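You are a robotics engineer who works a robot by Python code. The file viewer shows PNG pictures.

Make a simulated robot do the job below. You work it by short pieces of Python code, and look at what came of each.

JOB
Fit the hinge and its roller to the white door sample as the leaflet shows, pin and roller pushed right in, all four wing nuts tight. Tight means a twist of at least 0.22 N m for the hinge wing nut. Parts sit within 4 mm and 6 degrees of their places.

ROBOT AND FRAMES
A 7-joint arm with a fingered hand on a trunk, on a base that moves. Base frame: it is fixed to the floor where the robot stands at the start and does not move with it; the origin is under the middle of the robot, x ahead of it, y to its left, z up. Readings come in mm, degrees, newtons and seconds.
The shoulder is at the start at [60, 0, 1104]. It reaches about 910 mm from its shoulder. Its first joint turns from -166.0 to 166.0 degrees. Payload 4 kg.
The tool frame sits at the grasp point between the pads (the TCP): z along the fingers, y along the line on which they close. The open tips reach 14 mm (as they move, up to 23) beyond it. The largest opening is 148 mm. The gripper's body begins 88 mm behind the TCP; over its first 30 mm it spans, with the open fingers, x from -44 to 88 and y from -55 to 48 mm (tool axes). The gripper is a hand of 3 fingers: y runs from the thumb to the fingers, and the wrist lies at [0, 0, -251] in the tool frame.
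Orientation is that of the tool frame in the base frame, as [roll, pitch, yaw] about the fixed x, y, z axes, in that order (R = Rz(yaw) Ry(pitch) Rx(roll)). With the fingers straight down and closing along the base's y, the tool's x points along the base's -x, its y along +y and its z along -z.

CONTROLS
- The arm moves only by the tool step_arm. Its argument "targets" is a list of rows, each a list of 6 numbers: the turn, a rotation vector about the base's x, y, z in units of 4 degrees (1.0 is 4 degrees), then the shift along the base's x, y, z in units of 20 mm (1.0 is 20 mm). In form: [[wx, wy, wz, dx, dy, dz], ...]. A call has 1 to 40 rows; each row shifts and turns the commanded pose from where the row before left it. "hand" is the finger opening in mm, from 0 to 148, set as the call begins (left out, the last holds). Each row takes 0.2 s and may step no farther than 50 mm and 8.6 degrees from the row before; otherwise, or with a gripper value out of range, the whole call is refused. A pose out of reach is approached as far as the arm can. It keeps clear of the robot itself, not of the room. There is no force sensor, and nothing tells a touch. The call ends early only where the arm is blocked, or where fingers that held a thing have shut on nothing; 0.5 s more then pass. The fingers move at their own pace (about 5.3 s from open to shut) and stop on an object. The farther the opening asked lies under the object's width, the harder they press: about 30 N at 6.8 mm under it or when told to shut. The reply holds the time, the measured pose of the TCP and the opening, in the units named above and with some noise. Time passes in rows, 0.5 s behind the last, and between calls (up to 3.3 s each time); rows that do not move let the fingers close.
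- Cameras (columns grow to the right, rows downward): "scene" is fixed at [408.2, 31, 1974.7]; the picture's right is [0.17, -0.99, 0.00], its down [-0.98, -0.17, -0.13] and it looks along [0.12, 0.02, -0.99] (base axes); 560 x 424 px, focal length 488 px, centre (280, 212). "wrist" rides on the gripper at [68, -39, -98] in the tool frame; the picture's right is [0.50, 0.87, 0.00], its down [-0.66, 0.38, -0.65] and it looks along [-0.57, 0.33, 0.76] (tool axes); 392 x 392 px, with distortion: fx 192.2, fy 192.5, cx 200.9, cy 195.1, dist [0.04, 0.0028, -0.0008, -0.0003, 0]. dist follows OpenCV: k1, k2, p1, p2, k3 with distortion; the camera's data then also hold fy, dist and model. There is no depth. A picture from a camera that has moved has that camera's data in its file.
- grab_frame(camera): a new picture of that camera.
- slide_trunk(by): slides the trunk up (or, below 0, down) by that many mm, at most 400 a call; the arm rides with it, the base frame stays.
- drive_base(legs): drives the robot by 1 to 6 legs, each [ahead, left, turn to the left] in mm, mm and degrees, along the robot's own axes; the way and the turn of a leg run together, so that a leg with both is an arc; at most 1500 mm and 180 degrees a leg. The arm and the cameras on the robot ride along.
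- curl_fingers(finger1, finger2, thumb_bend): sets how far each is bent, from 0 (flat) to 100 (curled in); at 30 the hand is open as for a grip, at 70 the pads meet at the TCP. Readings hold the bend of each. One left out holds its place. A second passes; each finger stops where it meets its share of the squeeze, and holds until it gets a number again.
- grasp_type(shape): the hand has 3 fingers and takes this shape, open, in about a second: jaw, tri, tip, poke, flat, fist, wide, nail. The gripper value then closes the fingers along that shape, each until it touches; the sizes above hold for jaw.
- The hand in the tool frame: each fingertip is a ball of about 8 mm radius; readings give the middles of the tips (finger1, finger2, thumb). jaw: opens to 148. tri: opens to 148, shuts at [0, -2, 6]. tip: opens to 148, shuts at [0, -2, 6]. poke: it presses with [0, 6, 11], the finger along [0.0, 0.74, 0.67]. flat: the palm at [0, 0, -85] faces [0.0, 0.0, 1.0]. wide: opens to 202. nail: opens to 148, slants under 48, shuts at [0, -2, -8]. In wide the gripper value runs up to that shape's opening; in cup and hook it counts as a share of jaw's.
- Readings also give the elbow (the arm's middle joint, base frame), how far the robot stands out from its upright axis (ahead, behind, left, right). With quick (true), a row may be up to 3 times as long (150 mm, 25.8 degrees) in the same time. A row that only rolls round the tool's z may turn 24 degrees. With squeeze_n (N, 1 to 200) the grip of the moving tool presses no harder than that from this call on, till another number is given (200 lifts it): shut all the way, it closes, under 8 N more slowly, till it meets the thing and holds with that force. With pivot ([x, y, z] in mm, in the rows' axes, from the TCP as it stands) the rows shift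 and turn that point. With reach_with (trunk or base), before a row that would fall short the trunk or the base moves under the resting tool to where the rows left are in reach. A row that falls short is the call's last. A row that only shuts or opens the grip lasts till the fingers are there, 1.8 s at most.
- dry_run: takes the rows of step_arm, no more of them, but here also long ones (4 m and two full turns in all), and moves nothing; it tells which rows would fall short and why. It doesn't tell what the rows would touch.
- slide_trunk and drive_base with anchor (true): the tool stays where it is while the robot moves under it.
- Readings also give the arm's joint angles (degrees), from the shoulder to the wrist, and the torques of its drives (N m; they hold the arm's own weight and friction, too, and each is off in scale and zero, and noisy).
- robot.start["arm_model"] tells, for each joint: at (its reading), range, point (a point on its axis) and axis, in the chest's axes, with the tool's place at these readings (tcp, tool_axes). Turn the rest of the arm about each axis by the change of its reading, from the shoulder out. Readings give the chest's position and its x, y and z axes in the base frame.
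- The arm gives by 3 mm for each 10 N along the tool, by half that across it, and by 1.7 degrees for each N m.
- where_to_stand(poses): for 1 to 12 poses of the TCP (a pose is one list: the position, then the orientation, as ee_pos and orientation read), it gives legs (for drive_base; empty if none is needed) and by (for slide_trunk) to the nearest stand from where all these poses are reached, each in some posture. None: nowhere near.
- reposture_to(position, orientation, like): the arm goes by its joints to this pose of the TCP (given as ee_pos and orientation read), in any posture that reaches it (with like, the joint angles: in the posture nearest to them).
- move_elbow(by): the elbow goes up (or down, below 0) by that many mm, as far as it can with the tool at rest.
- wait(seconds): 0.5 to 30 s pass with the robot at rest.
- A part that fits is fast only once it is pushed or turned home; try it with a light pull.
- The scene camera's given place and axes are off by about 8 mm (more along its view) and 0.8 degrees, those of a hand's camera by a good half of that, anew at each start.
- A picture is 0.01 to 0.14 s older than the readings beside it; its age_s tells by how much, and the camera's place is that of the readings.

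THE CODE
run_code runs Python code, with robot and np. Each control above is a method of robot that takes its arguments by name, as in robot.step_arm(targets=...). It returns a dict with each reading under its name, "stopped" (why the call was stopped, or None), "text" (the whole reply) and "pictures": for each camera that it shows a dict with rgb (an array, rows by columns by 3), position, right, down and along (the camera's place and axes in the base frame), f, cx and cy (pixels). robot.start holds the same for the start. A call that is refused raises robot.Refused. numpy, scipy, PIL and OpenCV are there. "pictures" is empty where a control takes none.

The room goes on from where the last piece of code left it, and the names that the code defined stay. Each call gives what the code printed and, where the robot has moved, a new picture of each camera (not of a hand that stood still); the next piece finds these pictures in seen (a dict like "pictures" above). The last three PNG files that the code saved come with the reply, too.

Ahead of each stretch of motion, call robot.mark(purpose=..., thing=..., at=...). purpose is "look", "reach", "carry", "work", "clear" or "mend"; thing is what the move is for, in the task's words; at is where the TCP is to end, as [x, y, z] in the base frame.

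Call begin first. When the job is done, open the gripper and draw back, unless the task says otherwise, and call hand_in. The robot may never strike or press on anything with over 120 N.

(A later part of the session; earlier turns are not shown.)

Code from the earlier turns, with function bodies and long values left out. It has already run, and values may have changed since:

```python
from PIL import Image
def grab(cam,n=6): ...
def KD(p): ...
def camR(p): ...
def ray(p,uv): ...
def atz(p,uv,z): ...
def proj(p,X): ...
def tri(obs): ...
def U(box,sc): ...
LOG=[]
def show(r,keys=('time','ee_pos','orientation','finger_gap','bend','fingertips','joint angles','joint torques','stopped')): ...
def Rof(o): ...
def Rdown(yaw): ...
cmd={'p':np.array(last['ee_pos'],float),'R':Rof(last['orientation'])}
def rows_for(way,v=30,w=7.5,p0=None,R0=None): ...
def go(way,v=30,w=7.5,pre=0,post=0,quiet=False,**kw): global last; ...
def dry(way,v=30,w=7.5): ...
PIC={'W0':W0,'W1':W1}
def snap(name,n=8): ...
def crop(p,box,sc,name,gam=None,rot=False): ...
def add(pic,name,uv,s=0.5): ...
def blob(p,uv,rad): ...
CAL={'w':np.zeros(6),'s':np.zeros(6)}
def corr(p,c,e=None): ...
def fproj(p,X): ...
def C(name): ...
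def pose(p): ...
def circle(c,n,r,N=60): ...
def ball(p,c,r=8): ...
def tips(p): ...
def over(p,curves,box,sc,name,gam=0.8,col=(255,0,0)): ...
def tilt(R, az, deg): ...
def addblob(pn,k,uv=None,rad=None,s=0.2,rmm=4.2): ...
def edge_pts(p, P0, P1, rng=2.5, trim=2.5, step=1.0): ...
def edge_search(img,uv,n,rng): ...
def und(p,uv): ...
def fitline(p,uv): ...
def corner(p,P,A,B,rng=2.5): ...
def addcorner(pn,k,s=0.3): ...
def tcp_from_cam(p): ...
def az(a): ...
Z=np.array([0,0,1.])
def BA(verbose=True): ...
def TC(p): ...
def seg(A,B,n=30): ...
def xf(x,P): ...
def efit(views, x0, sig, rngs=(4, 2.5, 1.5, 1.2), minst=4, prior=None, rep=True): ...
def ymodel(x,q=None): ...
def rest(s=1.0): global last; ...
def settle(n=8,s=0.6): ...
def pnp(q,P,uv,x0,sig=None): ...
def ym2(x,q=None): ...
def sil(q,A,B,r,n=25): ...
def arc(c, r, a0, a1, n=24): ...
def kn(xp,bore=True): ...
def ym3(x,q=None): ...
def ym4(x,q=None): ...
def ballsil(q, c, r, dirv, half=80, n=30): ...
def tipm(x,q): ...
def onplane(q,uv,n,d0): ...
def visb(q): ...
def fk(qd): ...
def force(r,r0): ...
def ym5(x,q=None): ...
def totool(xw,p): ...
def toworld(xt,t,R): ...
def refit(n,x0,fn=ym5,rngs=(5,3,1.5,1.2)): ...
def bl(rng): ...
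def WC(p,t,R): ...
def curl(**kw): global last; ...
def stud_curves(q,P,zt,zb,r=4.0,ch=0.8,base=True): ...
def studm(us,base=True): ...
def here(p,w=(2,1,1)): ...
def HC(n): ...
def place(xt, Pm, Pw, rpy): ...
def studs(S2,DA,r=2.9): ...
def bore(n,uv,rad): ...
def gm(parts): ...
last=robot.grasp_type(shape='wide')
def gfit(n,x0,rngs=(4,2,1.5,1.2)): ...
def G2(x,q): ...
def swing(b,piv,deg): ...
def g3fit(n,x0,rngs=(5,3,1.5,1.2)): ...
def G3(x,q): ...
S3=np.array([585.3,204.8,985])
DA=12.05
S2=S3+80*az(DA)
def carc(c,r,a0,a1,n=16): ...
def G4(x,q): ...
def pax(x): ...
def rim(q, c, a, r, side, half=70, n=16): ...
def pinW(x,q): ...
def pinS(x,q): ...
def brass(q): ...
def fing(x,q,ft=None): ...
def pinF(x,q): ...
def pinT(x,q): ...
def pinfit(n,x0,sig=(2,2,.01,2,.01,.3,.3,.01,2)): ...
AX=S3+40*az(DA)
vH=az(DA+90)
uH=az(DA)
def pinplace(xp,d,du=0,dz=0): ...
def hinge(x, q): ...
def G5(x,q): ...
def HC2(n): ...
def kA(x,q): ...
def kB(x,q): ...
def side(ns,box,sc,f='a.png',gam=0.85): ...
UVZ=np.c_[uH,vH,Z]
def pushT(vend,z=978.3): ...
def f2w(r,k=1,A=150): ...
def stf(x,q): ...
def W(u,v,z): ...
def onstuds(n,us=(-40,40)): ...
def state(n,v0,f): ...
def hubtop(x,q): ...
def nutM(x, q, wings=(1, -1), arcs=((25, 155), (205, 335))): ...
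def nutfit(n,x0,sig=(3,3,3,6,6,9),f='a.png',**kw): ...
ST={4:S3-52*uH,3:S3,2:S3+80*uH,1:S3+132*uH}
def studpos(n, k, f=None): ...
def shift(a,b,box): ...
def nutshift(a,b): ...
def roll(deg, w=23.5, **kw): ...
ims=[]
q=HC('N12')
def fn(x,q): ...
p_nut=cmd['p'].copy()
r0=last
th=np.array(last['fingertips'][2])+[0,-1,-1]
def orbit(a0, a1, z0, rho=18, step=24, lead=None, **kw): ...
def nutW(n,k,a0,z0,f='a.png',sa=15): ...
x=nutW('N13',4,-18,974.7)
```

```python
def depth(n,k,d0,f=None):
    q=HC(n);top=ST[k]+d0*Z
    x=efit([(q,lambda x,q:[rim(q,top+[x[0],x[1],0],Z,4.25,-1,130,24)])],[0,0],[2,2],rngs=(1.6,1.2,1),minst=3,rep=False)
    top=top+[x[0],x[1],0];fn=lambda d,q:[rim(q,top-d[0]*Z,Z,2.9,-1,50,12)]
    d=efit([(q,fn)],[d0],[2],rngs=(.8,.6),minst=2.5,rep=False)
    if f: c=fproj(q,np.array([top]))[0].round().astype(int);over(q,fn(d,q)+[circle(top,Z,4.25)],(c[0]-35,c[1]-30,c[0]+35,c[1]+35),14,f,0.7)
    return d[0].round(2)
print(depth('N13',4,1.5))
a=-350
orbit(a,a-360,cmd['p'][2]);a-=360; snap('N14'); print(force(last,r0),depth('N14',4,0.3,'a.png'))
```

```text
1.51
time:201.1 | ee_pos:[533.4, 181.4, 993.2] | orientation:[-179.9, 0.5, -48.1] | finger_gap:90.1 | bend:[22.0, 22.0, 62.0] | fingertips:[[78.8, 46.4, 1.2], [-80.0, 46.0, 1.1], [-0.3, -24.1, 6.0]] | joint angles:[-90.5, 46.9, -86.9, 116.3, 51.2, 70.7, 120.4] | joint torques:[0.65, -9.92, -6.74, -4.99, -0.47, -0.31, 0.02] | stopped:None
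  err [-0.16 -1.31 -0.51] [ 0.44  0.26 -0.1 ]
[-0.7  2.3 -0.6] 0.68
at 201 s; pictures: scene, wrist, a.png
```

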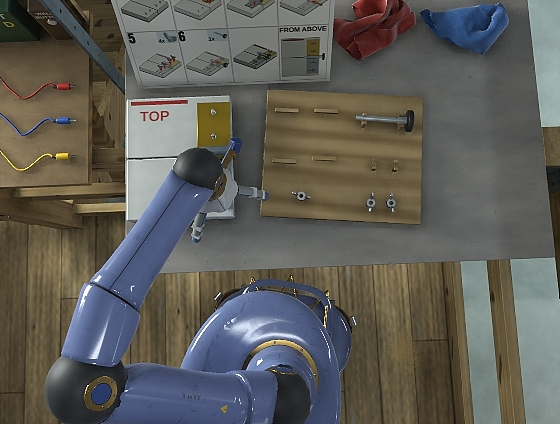

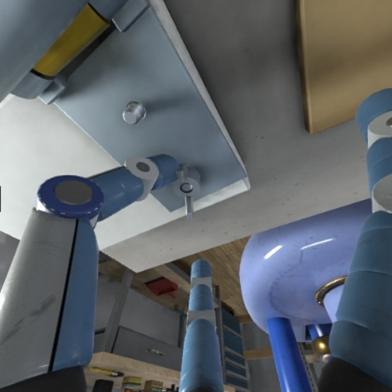

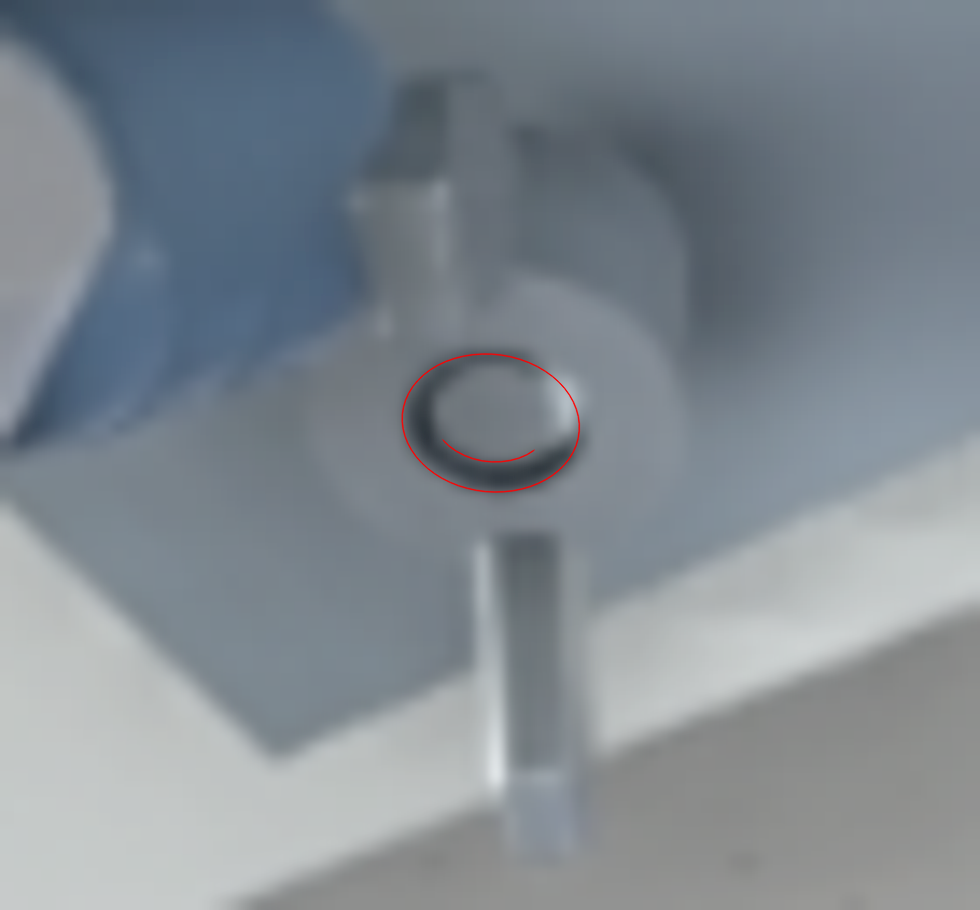

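```python
for i in range(10):
    orbit(a,a-90,cmd['p'][2],quiet=True);a-=90;f=force(last,r0);print(a,f,last['fingertips'][2],np.array(last['ee_pos'])-cmd['p'])
    if np.hypot(*f[:2])>5.5: break
snap('N15'); print(depth('N15',4,-0.5,'a.png'))
```

```text
-800 [1.9 0.9 2.1] [0.3, -25.2, 7.0] [ 0.84 -1.06  1.  ]
-890 [ 0.8 -2.3  3.4] [0.0, -22.1, 4.7] [-1.41 -3.56  1.11]
-980 [-2.2 -0.4  0.9] [0.3, -20.5, 4.6] [-1.41 -2.41  0.42]
-1070 [-0.6  2.2  0.4] [0.3, -24.1, 6.4] [-0.76 -1.31  0.24]
-1160 [2.3 0.8 1.8] [0.7, -25.7, 6.4] [ 0.54 -1.76  0.55]
-1250 [ 5.  -6.8  3.9] [-0.2, -23.0, 6.0] [ 3.99 -4.76  0.86]
-1.77
at 209 s; pictures: scene, wrist, a.png
```

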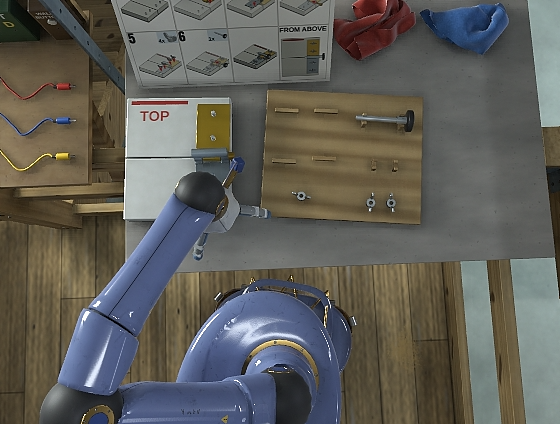

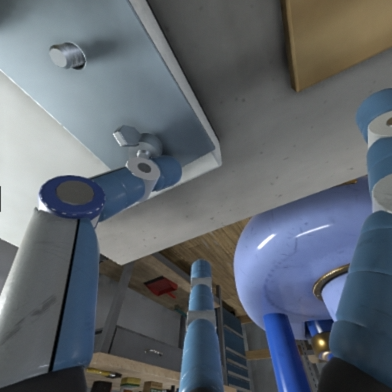

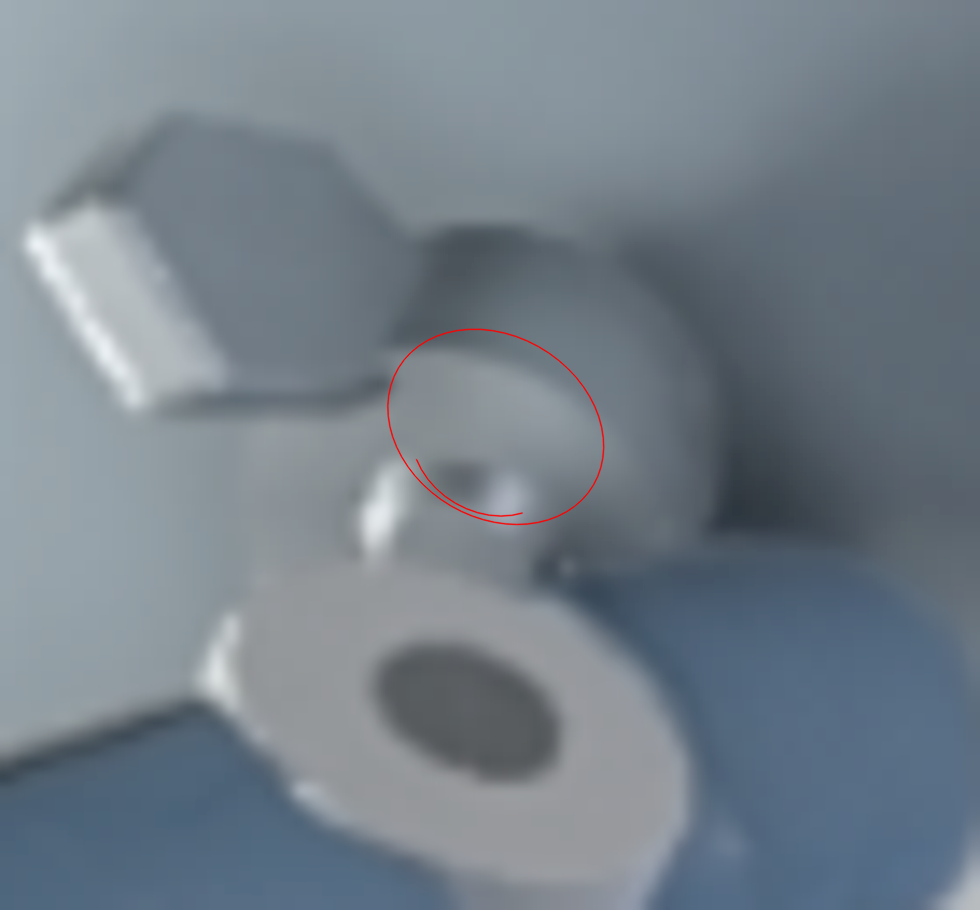

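```python
sp=grab('scene',8);PIC['S7']=sp
side(['S6','S7'],(110,80,250,235),5.5,'a.png',1)
q=HC2('N15');over(q,studs(S2,DA),(0,0,260,220),5,'b.png')
print(last['text'])
```

```text
code10:17: RuntimeWarning: invalid value encountered in cast
  else: cv2.polylines(a,[np.round(uv*16).astype(np.int32)],False,col,1,cv2.LINE_AA,4)
time: 208.5
ee_pos: [502.1, 171.7, 992.7]
orientation: [-180.0, 0.2, -49.0]
finger_gap: 89.6
shape: fingers
bend: [22.0, 22.0, 62.0]
fingertips: [[78.8, 46.4, 1.2], [-80.0, 46.0, 1.1], [-0.2, -23.0, 6.0]]
joint angles: [-97.9, 45.9, -91.9, 123.4, 50.5, 68.9, 120.2]
joint torques: [-2.6, -10.4, -2.09, -5.18, 1.11, 1.76, -0.36]
elbow: [194.9, 243.1, 1335.6]
joints allow a turn about the tool's z of: [70.0, -330.0]
trunk travel left (down, up): [-539.0, 51.0]
robot x, y, heading: [131.5, -1.3, -0.2]
stands out: [470.0, 298.0, 323.0, 261.0]
chest position: [135.1, -0.1, 1103.4]
chest axes: [[1.0, -0.0017, -0.0007], [0.0017, 1.0, 0.0007], [0.0007, -0.0007, 1.0]]
at 209 s; pictures: a.png, b.png
```

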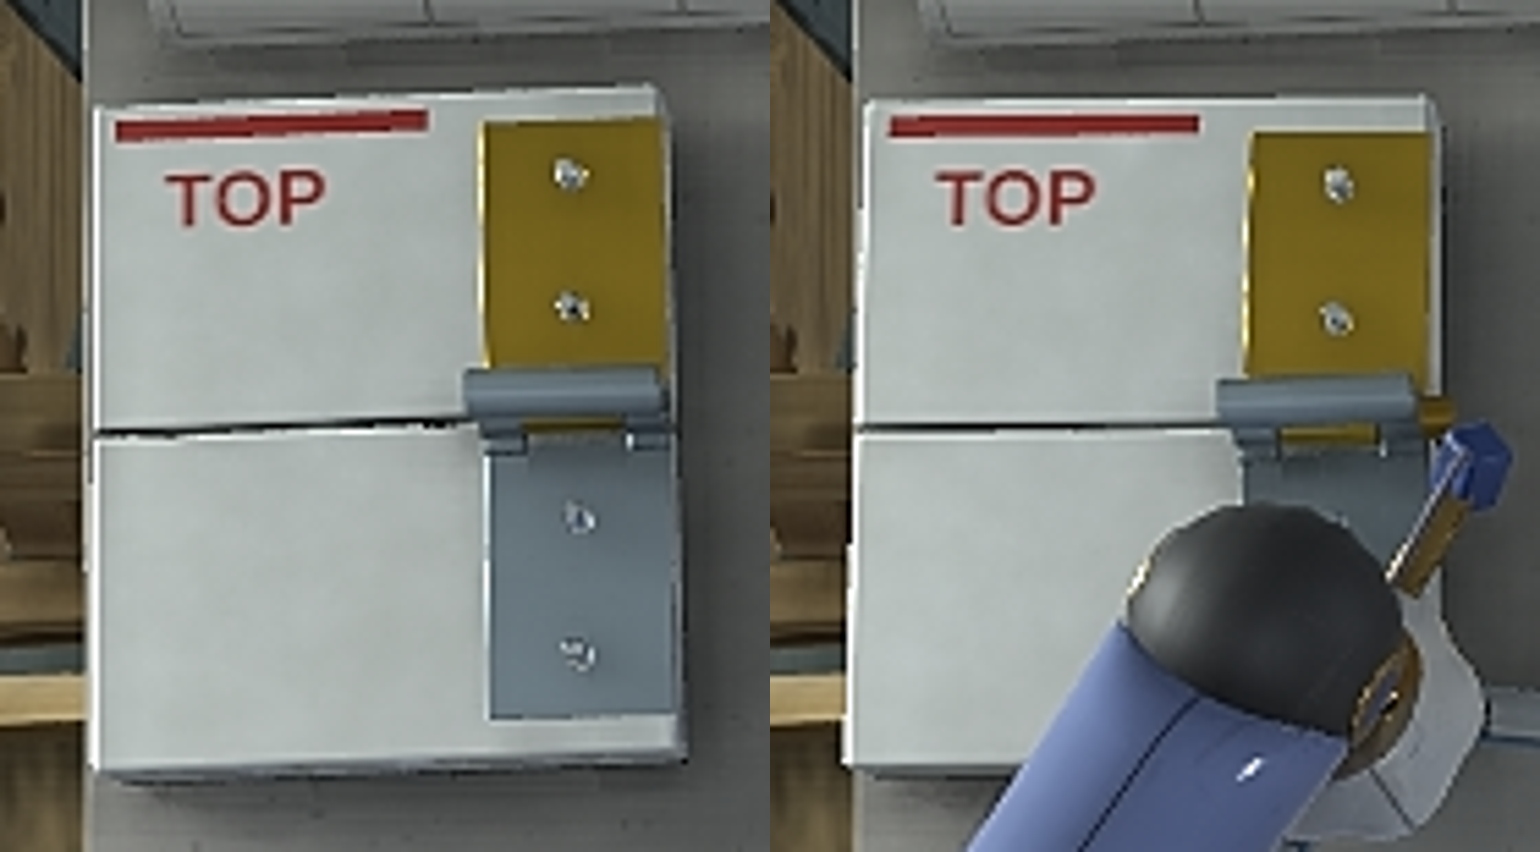

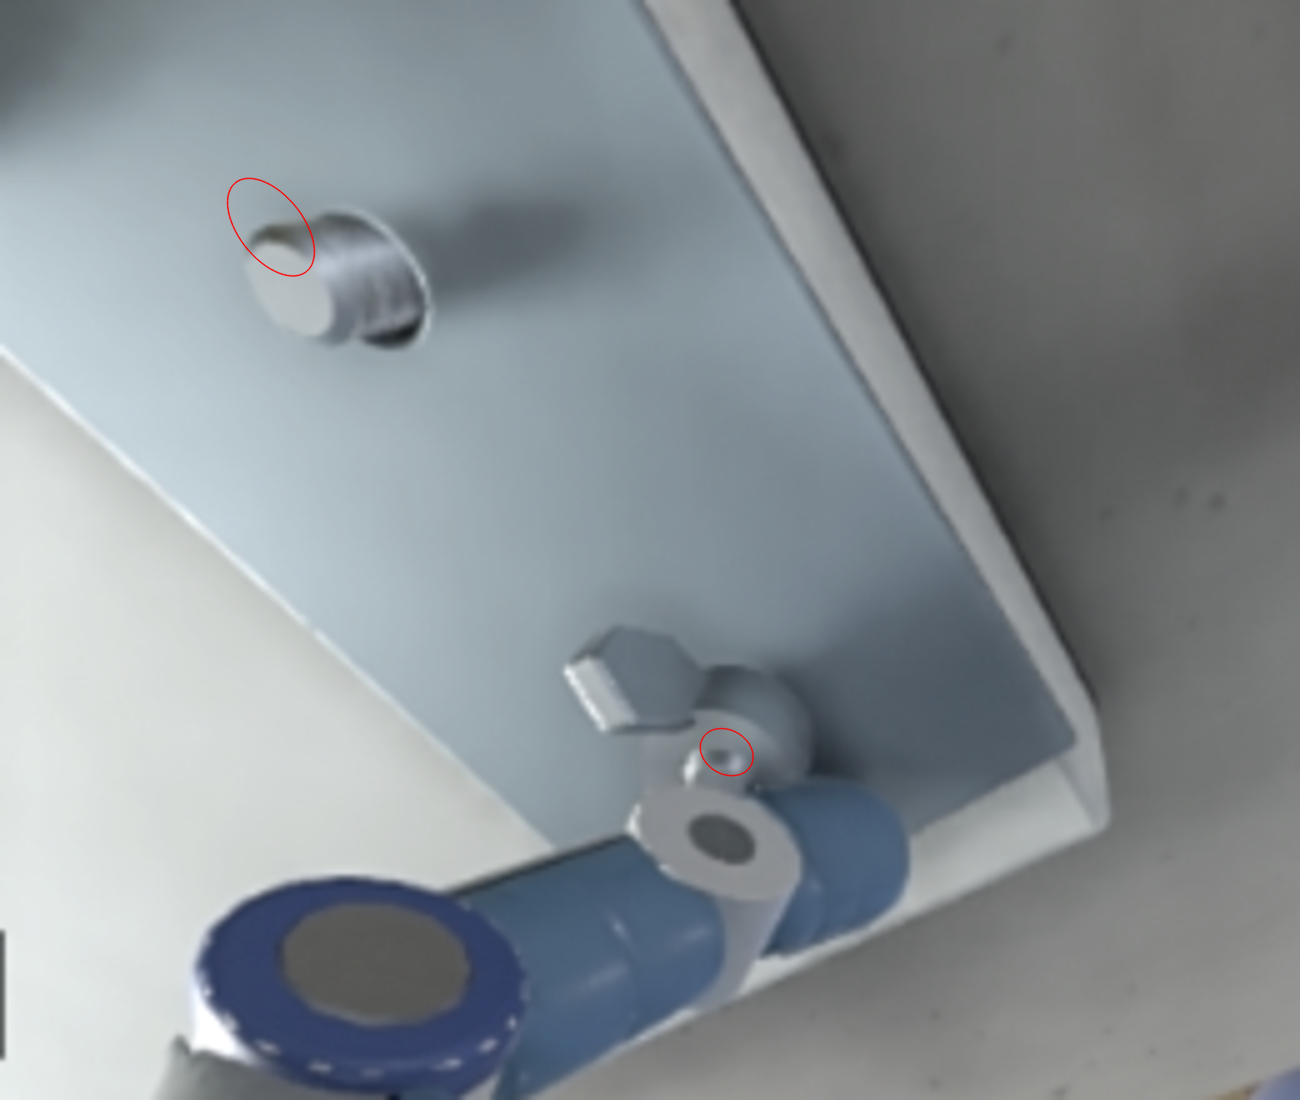

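```python
u=U((0,0,260,220),5);s3n=atz(q,u(288,288),985);s4n=atz(q,u(716,784),985);wt=atz(q,u(576,664),992.5)
wa=np.degrees(np.arctan2(*(wt-s4n)[1::-1]));print(s3n,s4n,wa)
off=np.array([-0.2,-1.3,0.9])
robot.mark(purpose='work',thing='wing nut',at=[float(s4n[0]),float(s4n[1]),985.5])
p=cmd['p']+9*az(-50)
go([(p,None,5),(p+19*Z,None,10),(np.r_[s4n[:2],1012]-off,Rdown(wa-60),8,5)],hand=34,squeeze_n=60,post=1); r0=last
snap('N16');over(HC('N16'),[circle(s,Z,2.9) for s in (s3n,s4n)],(60,0,300,240),5,'a.png')
print([robot.grab_frame(camera='wrist').get('joint torques') for i in range(4)])
```

```text
[582.03 206.65 985.  ] [531.32 197.14 985.  ] 6.895817632028972
time:211.1 | ee_pos:[531.5, 196.9, 1011.8] | orientation:[179.8, 0.3, -53.0] | finger_gap:33.2 | bend:[64.0, 64.0, 61.0] | fingertips:[[18.2, 10.7, 4.0], [-18.3, 9.5, 3.8], [0.4, -21.2, 4.7]] | joint angles:[-92.9, 47.9, -89.5, 113.8, 50.6, 74.3, 128.0] | joint torques:[0.33, -11.02, -5.88, -5.18, 0.01, -0.07, -0.06] | stopped:None
  err [-0.02 -1.54  0.7 ] [0.12 0.34 0.1 ]
[None, None, None, None]
at 211 s; pictures: scene, wrist, a.png
```

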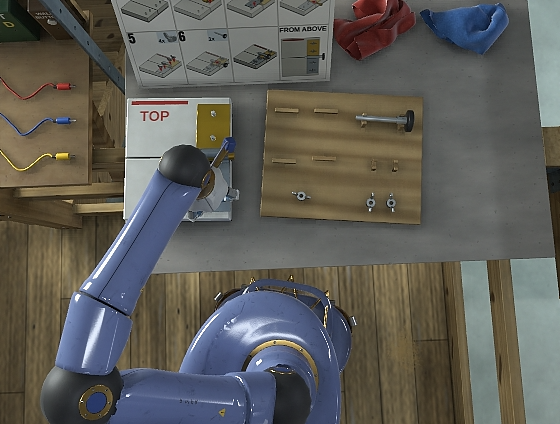

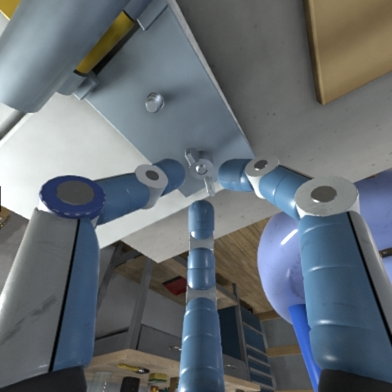

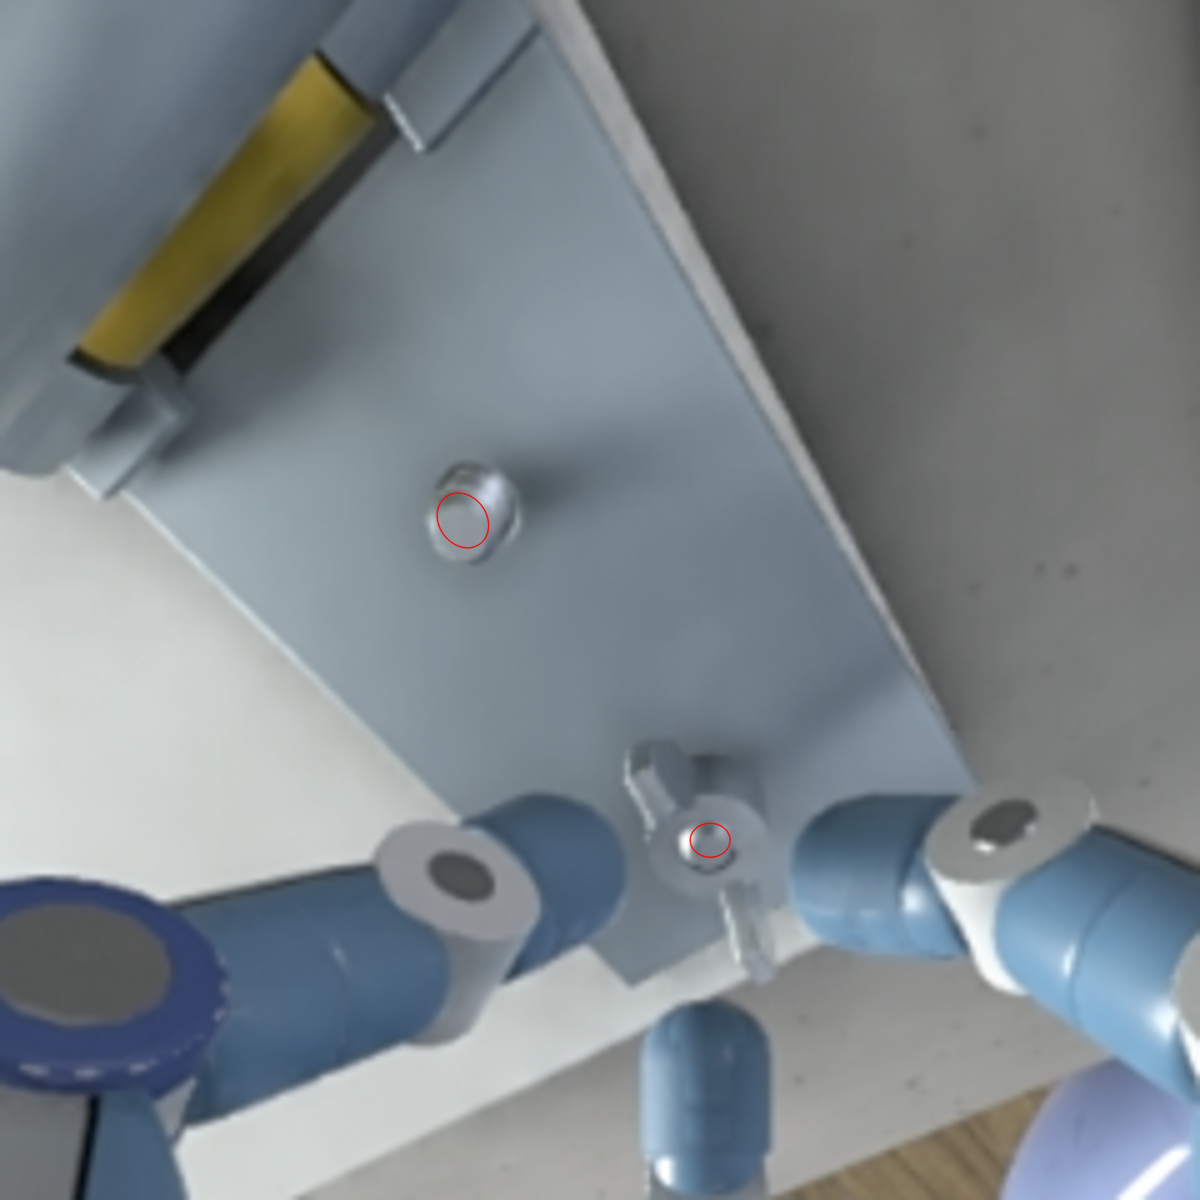

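```python
def setdoor(sa,ka,da):
    global ST,uH,vH,UVZ,AX,DA,S2,S3
    DA=da;uH=az(da);vH=az(da+90);UVZ=np.c_[uH,vH,Z];U_={4:-92,3:-40,2:40,1:92};AX=np.r_[(sa-U_[ka]*uH)[:2],980.3]
    ST={k:np.r_[(AX+U_[k]*uH)[:2],985.] for k in U_};S2=ST[2];S3=ST[3]
setdoor(s4n,4,10.3)
def nutA(n,k,a0,z0=971.3,f='a.png',wings=(1,-1)):
    q=HC(n)
    def fn(x,q): return nutM(np.r_[x[:2],z0,0,0,x[2]],q,wings)[1:]
    x=efit([(q,fn)],np.r_[ST[k][:2],a0],[2,2,15],rngs=(3,2,1.5,1.2),minst=3)
    c=fproj(q,np.array([ST[k]]))[0].round().astype(int);over(q,fn(x,q),(c[0]-50,c[1]-40,c[0]+50,c[1]+50),9,f,0.7);return x
x=nutA('N16',4,7,f='b.png');t_,R_=here(PIC['N16']);d=np.r_[x[:2],985.6]-t_;print(d)
T=cmd['p']+d
go([(T+12*Z,Rdown(x[2]-60),8),(T,None,4)]);print(force(last,r0));r0=last
go([],post=1,hand=6,squeeze_n=30);print(force(last,r0));snap('N17');x=nutA('N17',4,x[2])
```

```text
fit [529.25 198.35   4.94] sd [0.13 0.08 0.37] px [(np.float64(0.37), 58, 64)]
[ -2.68   1.   -25.26]
time:212.5 | ee_pos:[528.7, 198.3, 986.4] | orientation:[179.8, 0.4, -55.1] | finger_gap:35.3 | bend:[61.0, 61.0, 60.0] | fingertips:[[21.4, 12.2, 6.4], [-21.5, 12.6, 5.2], [0.3, -24.7, 6.0]] | joint angles:[-92.1, 49.5, -86.9, 116.1, 53.4, 71.5, 128.5] | joint torques:[0.29, -10.89, -6.15, -4.9, 0.01, -0.03, -0.12] | stopped:None
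  err [-0.14 -1.14  0.56] [ 0.21  0.39 -0.04]
[ 0.2  0.  -0.2]
time:214.6 | ee_pos:[529.5, 199.4, 984.4] | orientation:[179.8, 0.3, -55.0] | finger_gap:19.9 | bend:[68.0, 68.0, 65.0] | fingertips:[[11.7, 6.8, 3.9], [-11.9, 6.8, 4.6], [0.0, -12.9, 4.3]] | joint angles:[-92.1, 49.6, -86.7, 116.1, 53.5, 71.5, 128.5] | joint torques:[0.43, -12.33, -7.98, -7.58, 0.23, -0.07, -0.06] | stopped:None
  err [ 0.66 -0.04 -1.44] [0.13 0.34 0.06]
[-0.5 -0.9 -8.8]
fit [533.2  198.64   3.08] sd [0.14 0.1  0.48] px [(np.float64(0.68), 41, 64)]
at 215 s; pictures: scene, wrist, b.png, a.png
```

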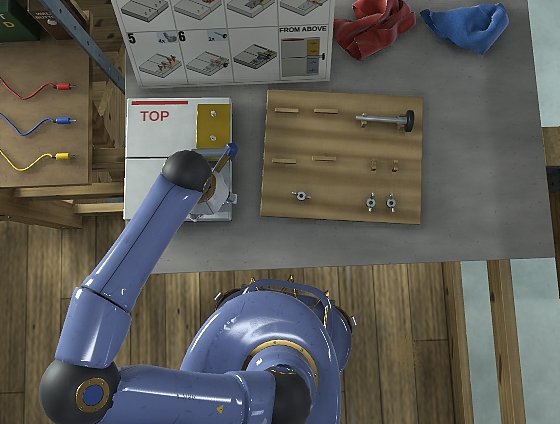

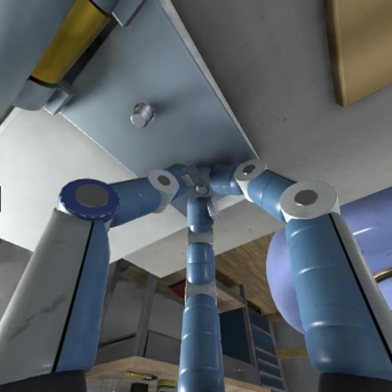

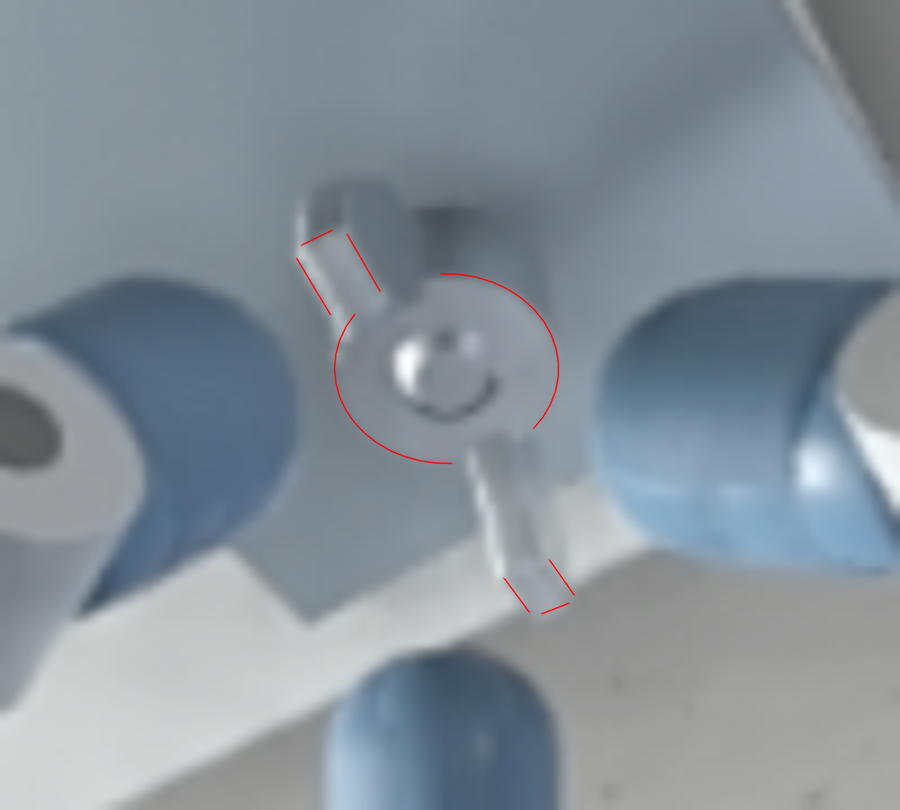

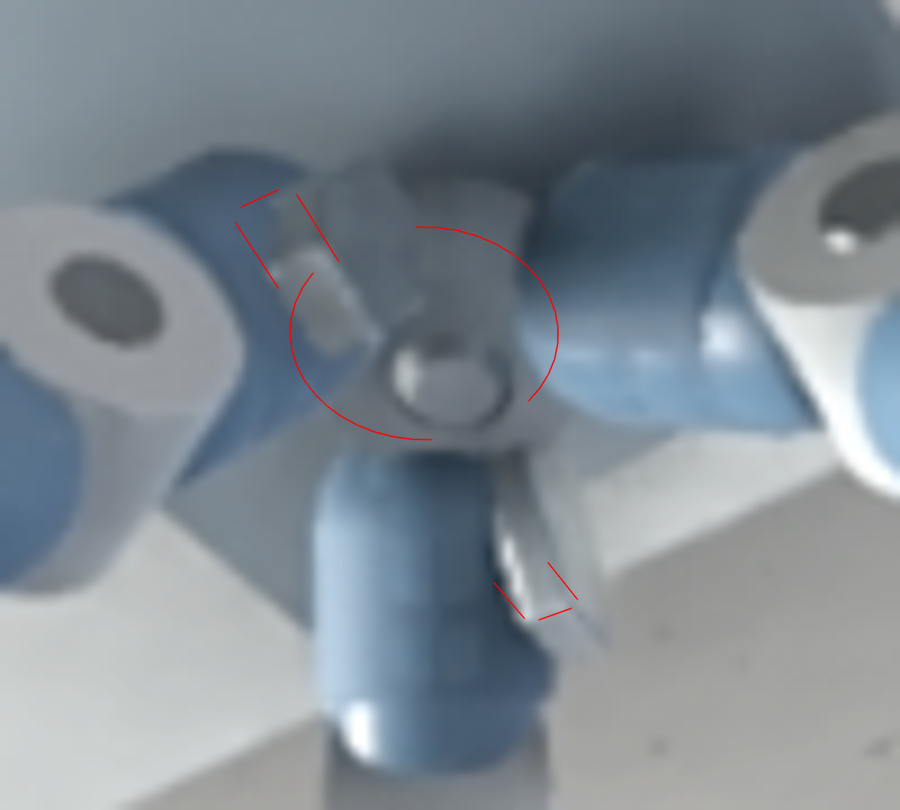

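```python
setdoor(np.array([529.3,198.3,985]),4,10.0)
q7z=np.mean([r['joint torques'][6] for r in LOG if 'joint torques' in r and 120<r['time']<186]);print('q7 zero',q7z,np.std([r['joint torques'][6] for r in LOG if 'joint torques' in r and 120<r['time']<186]))
def twist(deg,dz=0,**kw):
    go([(cmd['p']+dz*Z,Rof([0,0,-deg])@cmd['R'],3,5)],quiet=True,**kw)
    print('yaw',last['orientation'][2],'q7',last['joint angles'][6],'torque',round(last['joint torques'][6]-q7z,3),force(last,r0),last['fingertips'],last['stopped']);return last['joint torques'][6]-q7z
for i in range(4):
    tq=twist(9,-2.5 if i==0 else 0)
    if abs(tq)>0.33: break
snap('N18');x=nutA('N18',4,-10,f='b.png');side(['N17','N18'],(150,140,260,235),7)
```

```text
q7 zero -0.0815686274509804 0.027608790090711544
yaw -64.0 q7 135.9 torque 0.042 [-1.6  2.4 -3.8] [[14.4, 5.1, 3.6], [-10.2, 6.4, 3.1], [0.5, -13.3, 2.5]] None
yaw -73.1 q7 144.1 torque 0.182 [-0.7  6.2 -3.8] [[14.7, 5.2, 4.4], [-8.9, 7.1, 3.0], [0.5, -13.3, 2.5]] None
yaw -81.6 q7 151.8 torque 0.222 [ 1.   6.9 -4. ] [[14.7, 5.2, 4.4], [-8.7, 6.5, 2.8], [0.5, -13.3, 2.5]] None
yaw -90.8 q7 160.1 torque 0.322 [ 1.6  7.1 -5. ] [[14.7, 5.2, 4.4], [-8.7, 6.5, 2.8], [0.5, -13.3, 2.5]] None
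fit [528.69 197.9  -15.2 ] sd [0.12 0.08 0.34] px [(np.float64(0.49), 52, 64)]
at 218 s; pictures: scene, wrist, b.png, a.png
```

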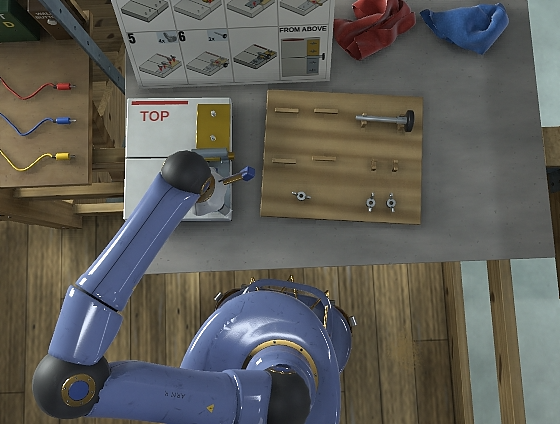

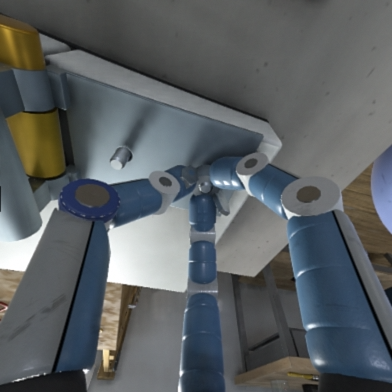

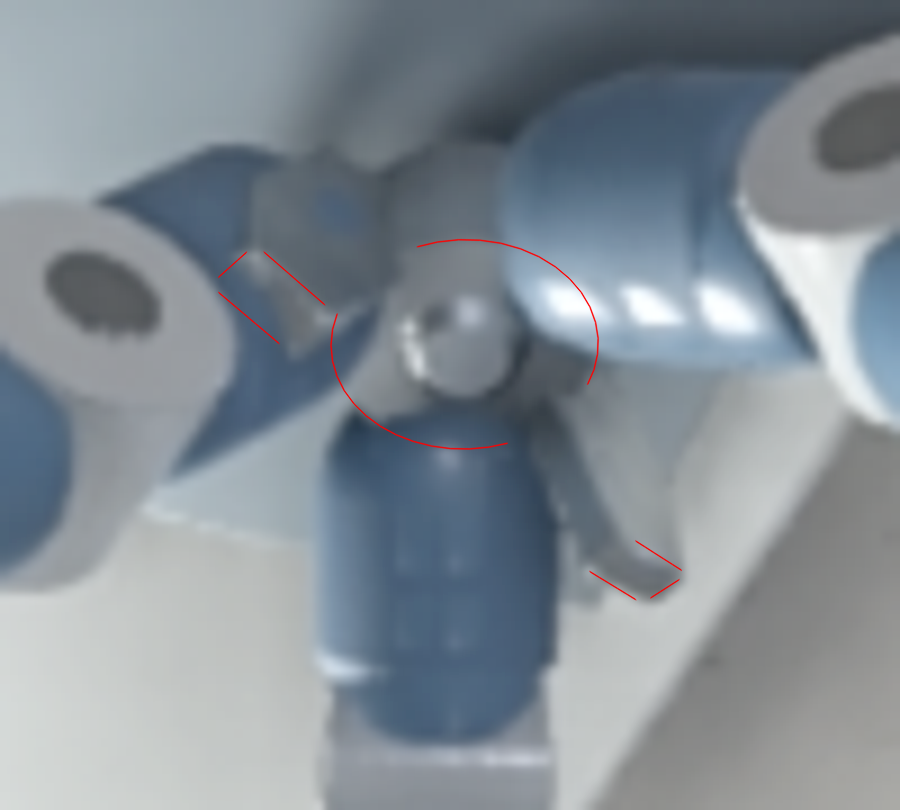

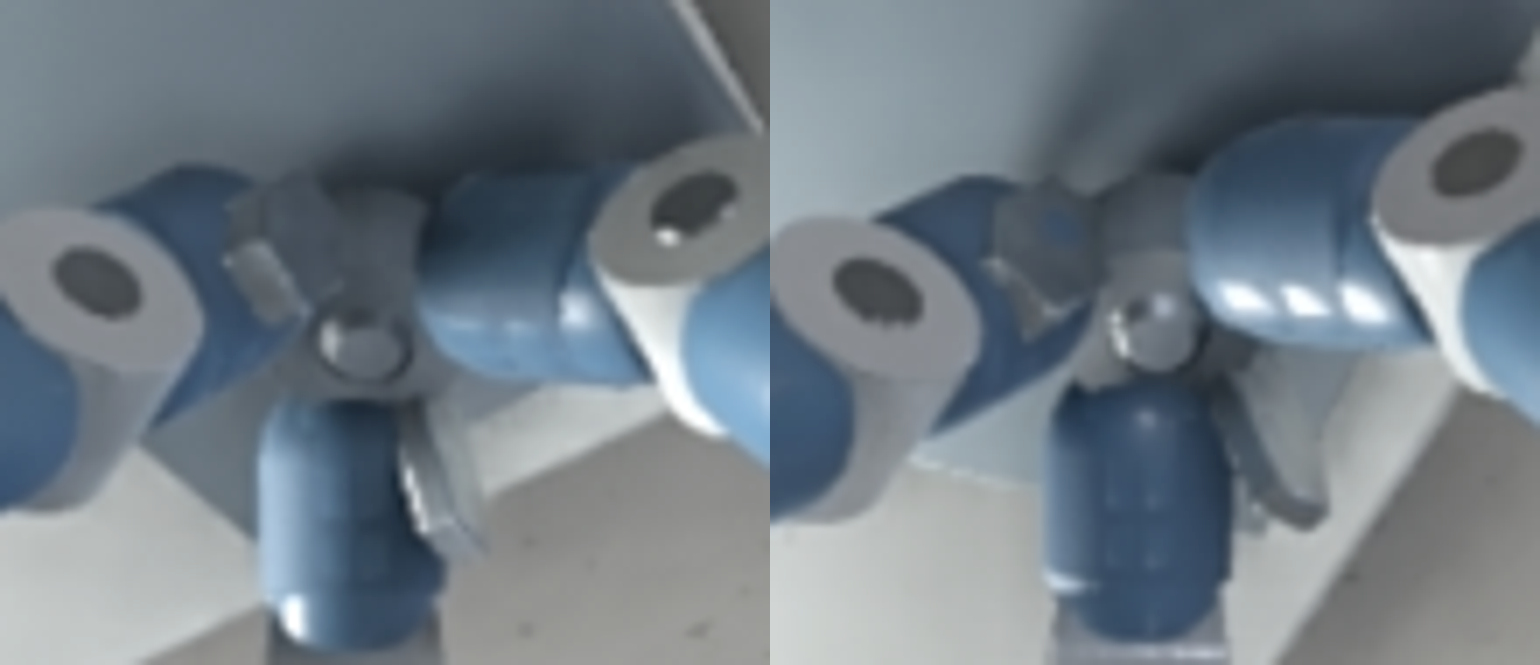

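```python
twist(6,-1); r=rest(0.5); print(r['joint torques'][6]-q7z)
snap('N19');x=nutA('N19',4,-19,f='b.png')
qs=corr(PIC['S7'],CAL['s']);n2=atz(qs,(300.8,195.3),951.5)
xL2=efit([(HC2(n),nutM) for n in ('N1','N2','N6')],[n2[0],n2[1],939.3,0,0,84],[3,3,1,.01,.01,9],rngs=(4,2.5,1.5));print(n2)
```

```text
yaw -96.4 q7 165.1 torque 0.362 [ 3.2  7.1 -0.4] [[15.8, 5.9, 3.4], [-8.7, 6.5, 2.8], [0.5, -13.3, 2.5]] None
0.2915686274509804
fit [528.78 198.01 -19.76] sd [0.11 0.08 0.33] px [(np.float64(0.43), 54, 64)]
fit [573.93  18.79 940.07   0.    -0.    84.38] sd [0.04 0.02 0.14 0.01 0.01 0.13] px [(np.float64(0.79), 86, 88), (np.float64(0.64), 88, 88), (np.float64(0.55), 88, 88)]
[574.48  19.33 951.5 ]
at 219 s; pictures: scene, wrist, b.png
```

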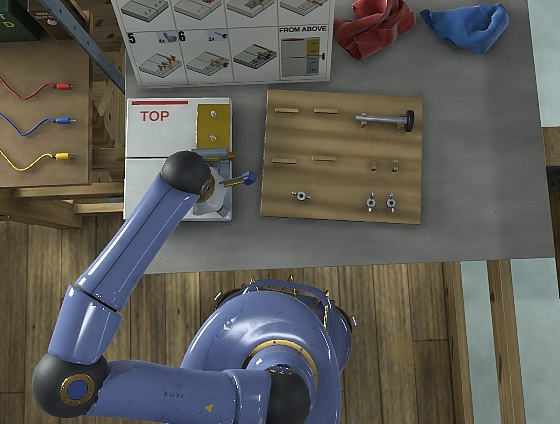

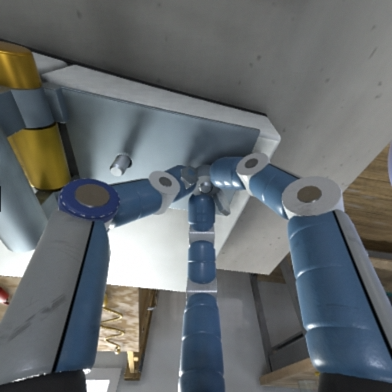

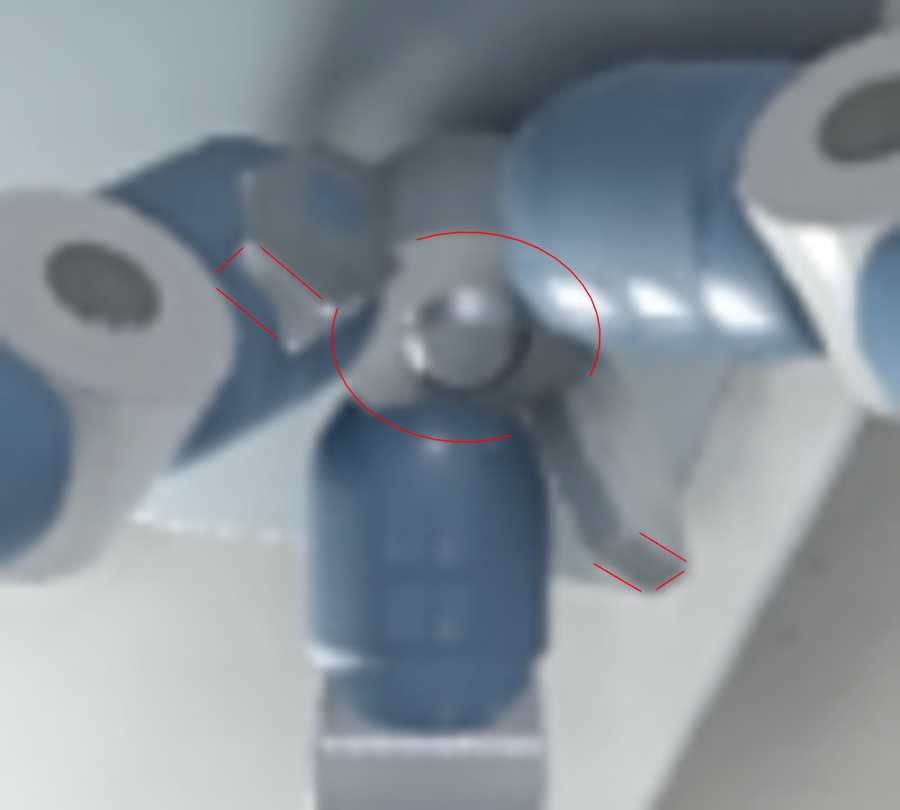

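```python
side(['N12','N13'],(20,130,350,260),4.5,'a.png'); 
a=np.vstack([np.array(Image.fromarray(PIC[n]['rgb']).crop((20,130,380,260)).resize((1440,520),Image.BICUBIC)) for n in ('N12','N16')]);Image.fromarray(a).save('a.png')
```

```text
at 219 s; pictures: a.png
```

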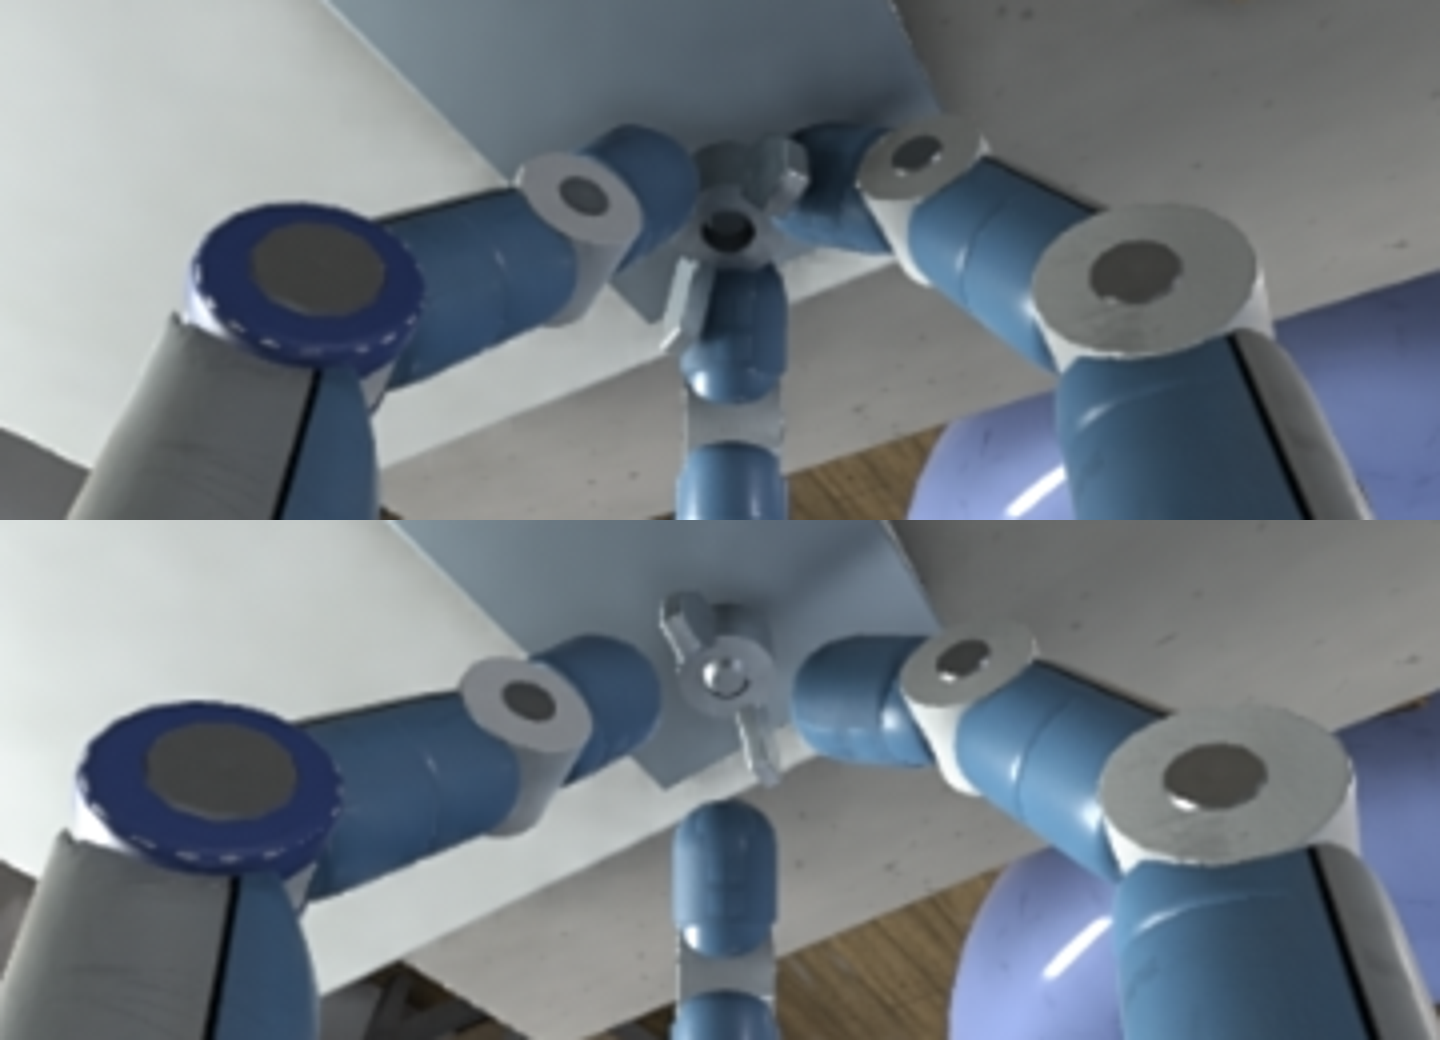

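```python
u=U((20,130,380,260),4);qt=TC(PIC['N12'])
def cap(uv,A,nA,w):
    o,d=ray(qt,uv);n=az(nA);p=o+d*(w-o@n)/(d@n);return np.array([p@az(A),p[2]])
J={}
for n,dy,pts in (('N12',0,[(583,195),(312,277),(917,153),(1140,275)]),('N16',520,[(528,700),(214,780),(963,659),(1220,780)])):
    J[n]=[cap(u(pts[0][0],pts[0][1]-dy),-90,0,9.5),cap(u(pts[1][0],pts[1][1]-dy),-90,0,11),cap(u(pts[2][0],pts[2][1]-dy),30,-60,9),cap(u(pts[3][0],pts[3][1]-dy),30,-60,10)]
    print(n,PIC[n]['r']['fingertips'],np.round(J[n],1).tolist())
def chain(k,r):  # tool-frame points of finger k (0,1,2=thumb) with the tip at radius r
    A=(30,150,-90)[k];e=az(A)
    if k==2: D=np.array([r+9.5,-18.]);P=np.array([J['N12'][1][0]+0.7*(r-14),J['N12'][1][1]]);T=np.array([r+.7,4.5])
    else: D=np.array([r+17,-13.5]);P=np.array([J['N12'][3][0]+0.7*(r-15),J['N12'][3][1]]);T=np.array([r+1.5,4.5])
    pts=[e*p[0]+Z*p[1] for p in (T,D,P,np.array([33,-100]))]
    return np.concatenate([np.linspace(a,b,10) for a,b in zip(pts[:-1],pts[1:])])
def clear_tube(T,R,rs=(14,14,14)):
    out=[]
    for k in range(3):
        P=(chain(k,rs[k])@R.T+T-AX*[1,1,0])@UVZ
        d=np.maximum(np.hypot(P[:,0],P[:,2]-1008.7)-9.6,-9);dv=np.maximum(np.abs(P[:,1]-1)-35.5,0)
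        out.append((np.where(dv>0,np.hypot(np.maximum(d,0),dv),d)).min()-9)
    return np.array(out)
for z in (984.5,991):
    print(z,[(y,round(clear_tube(np.r_[ST[3][:2],z],Rdown(y)).min(),1)) for y in range(-170,190,10) if clear_tube(np.r_[ST[3][:2],z],Rdown(y)).min()>-8])
for tl in (8,14):
    print('tilt',tl,[(y,round(float(c),1)) for y in range(-170,190,10) for c in [clear_tube(np.r_[ST[3][:2],985]-4.5*np.sin(np.radians(tl))*uH,tilt(Rdown(y),DA+180,tl)).min()] if c>-5])
```

```text
N12 [[12.8, 7.6, 6.1], [-12.4, 8.4, 6.1], [-0.7, -13.9, 5.8]] [[25.4, -17.1], [46.0, -45.1], [32.5, -12.4], [46.6, -43.9]]
N16 [[18.2, 10.7, 4.0], [-18.3, 9.5, 3.8], [0.4, -21.2, 4.7]] [[32.1, -18.8], [52.6, -46.8], [38.1, -13.7], [52.2, -45.2]]
984.5 [(-160, np.float64(-7.1)), (-150, np.float64(-2.6)), (-140, np.float64(2.7)), (-130, np.float64(0.4)), (-120, np.float64(-3.3)), (-110, np.float64(-6.2)), (-50, np.float64(-6.2)), (-40, np.float64(-3.3)), (-30, np.float64(0.4)), (-20, np.float64(2.7)), (-10, np.float64(-2.6)), (0, np.float64(-7.1)), (80, np.float64(-7.1)), (90, np.float64(-2.6)), (100, np.float64(2.7)), (110, np.float64(-2.6)), (120, np.float64(-7.1))]
991 [(-160, np.float64(-4.8)), (-150, np.float64(-0.7)), (-140, np.float64(4.2)), (-130, np.float64(3.5)), (-120, np.float64(0.1)), (-110, np.float64(-2.5)), (-100, np.float64(-4.3)), (-90, np.float64(-5.3)), (-80, np.float64(-5.6)), (-70, np.float64(-5.3)), (-60, np.float64(-4.3)), (-50, np.float64(-2.5)), (-40, np.float64(0.1)), (-30, np.float64(3.5)), (-20, np.float64(4.2)), (-10, np.float64(-0.7)), (0, np.float64(-4.8)), (80, np.float64(-4.8)), (90, np.float64(-0.7)), (100, np.float64(4.2)), (110, np.float64(-0.7)), (120, np.float64(-4.8))]
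tilt 8 [(-170, -4.9), (-160, -1.6), (-150, 2.6), (-140, 7.6), (-130, 6.6), (-120, 3.0), (-110, 0.4), (-100, -1.5), (-90, -2.7), (-80, -3.0), (-70, -2.7), (-60, -1.5), (-50, 0.4), (-40, 3.0), (-30, 6.6), (-20, 7.6), (-10, 2.6), (0, -1.6), (10, -4.9), (70, -4.9), (80, -1.6), (90, 2.6), (100, 7.6), (110, 2.6), (120, -1.6), (130, -4.9)]
tilt 14 [(-170, -1.2), (-160, 2.0), (-150, 6.0), (-140, 10.7), (-130, 10.6), (-120, 7.3), (-110, 4.8), (-100, 3.0), (-90, 2.0), (-80, 1.6), (-70, 2.0), (-60, 3.0), (-50, 4.8), (-40, 7.3), (-30, 10.6), (-20, 10.7), (-10, 6.0), (0, 2.0), (10, -1.2), (20, -3.4), (30, -4.8), (50, -4.8), (60, -3.4), (70, -1.2), (80, 2.0), (90, 6.0), (100, 10.7), (110, 6.0), (120, 2.0), (130, -1.2), (140, -3.4), (150, -4.8), (170, -4.8), (180, -3.4)]
at 219 s; pictures: none, as the robot has not moved
```

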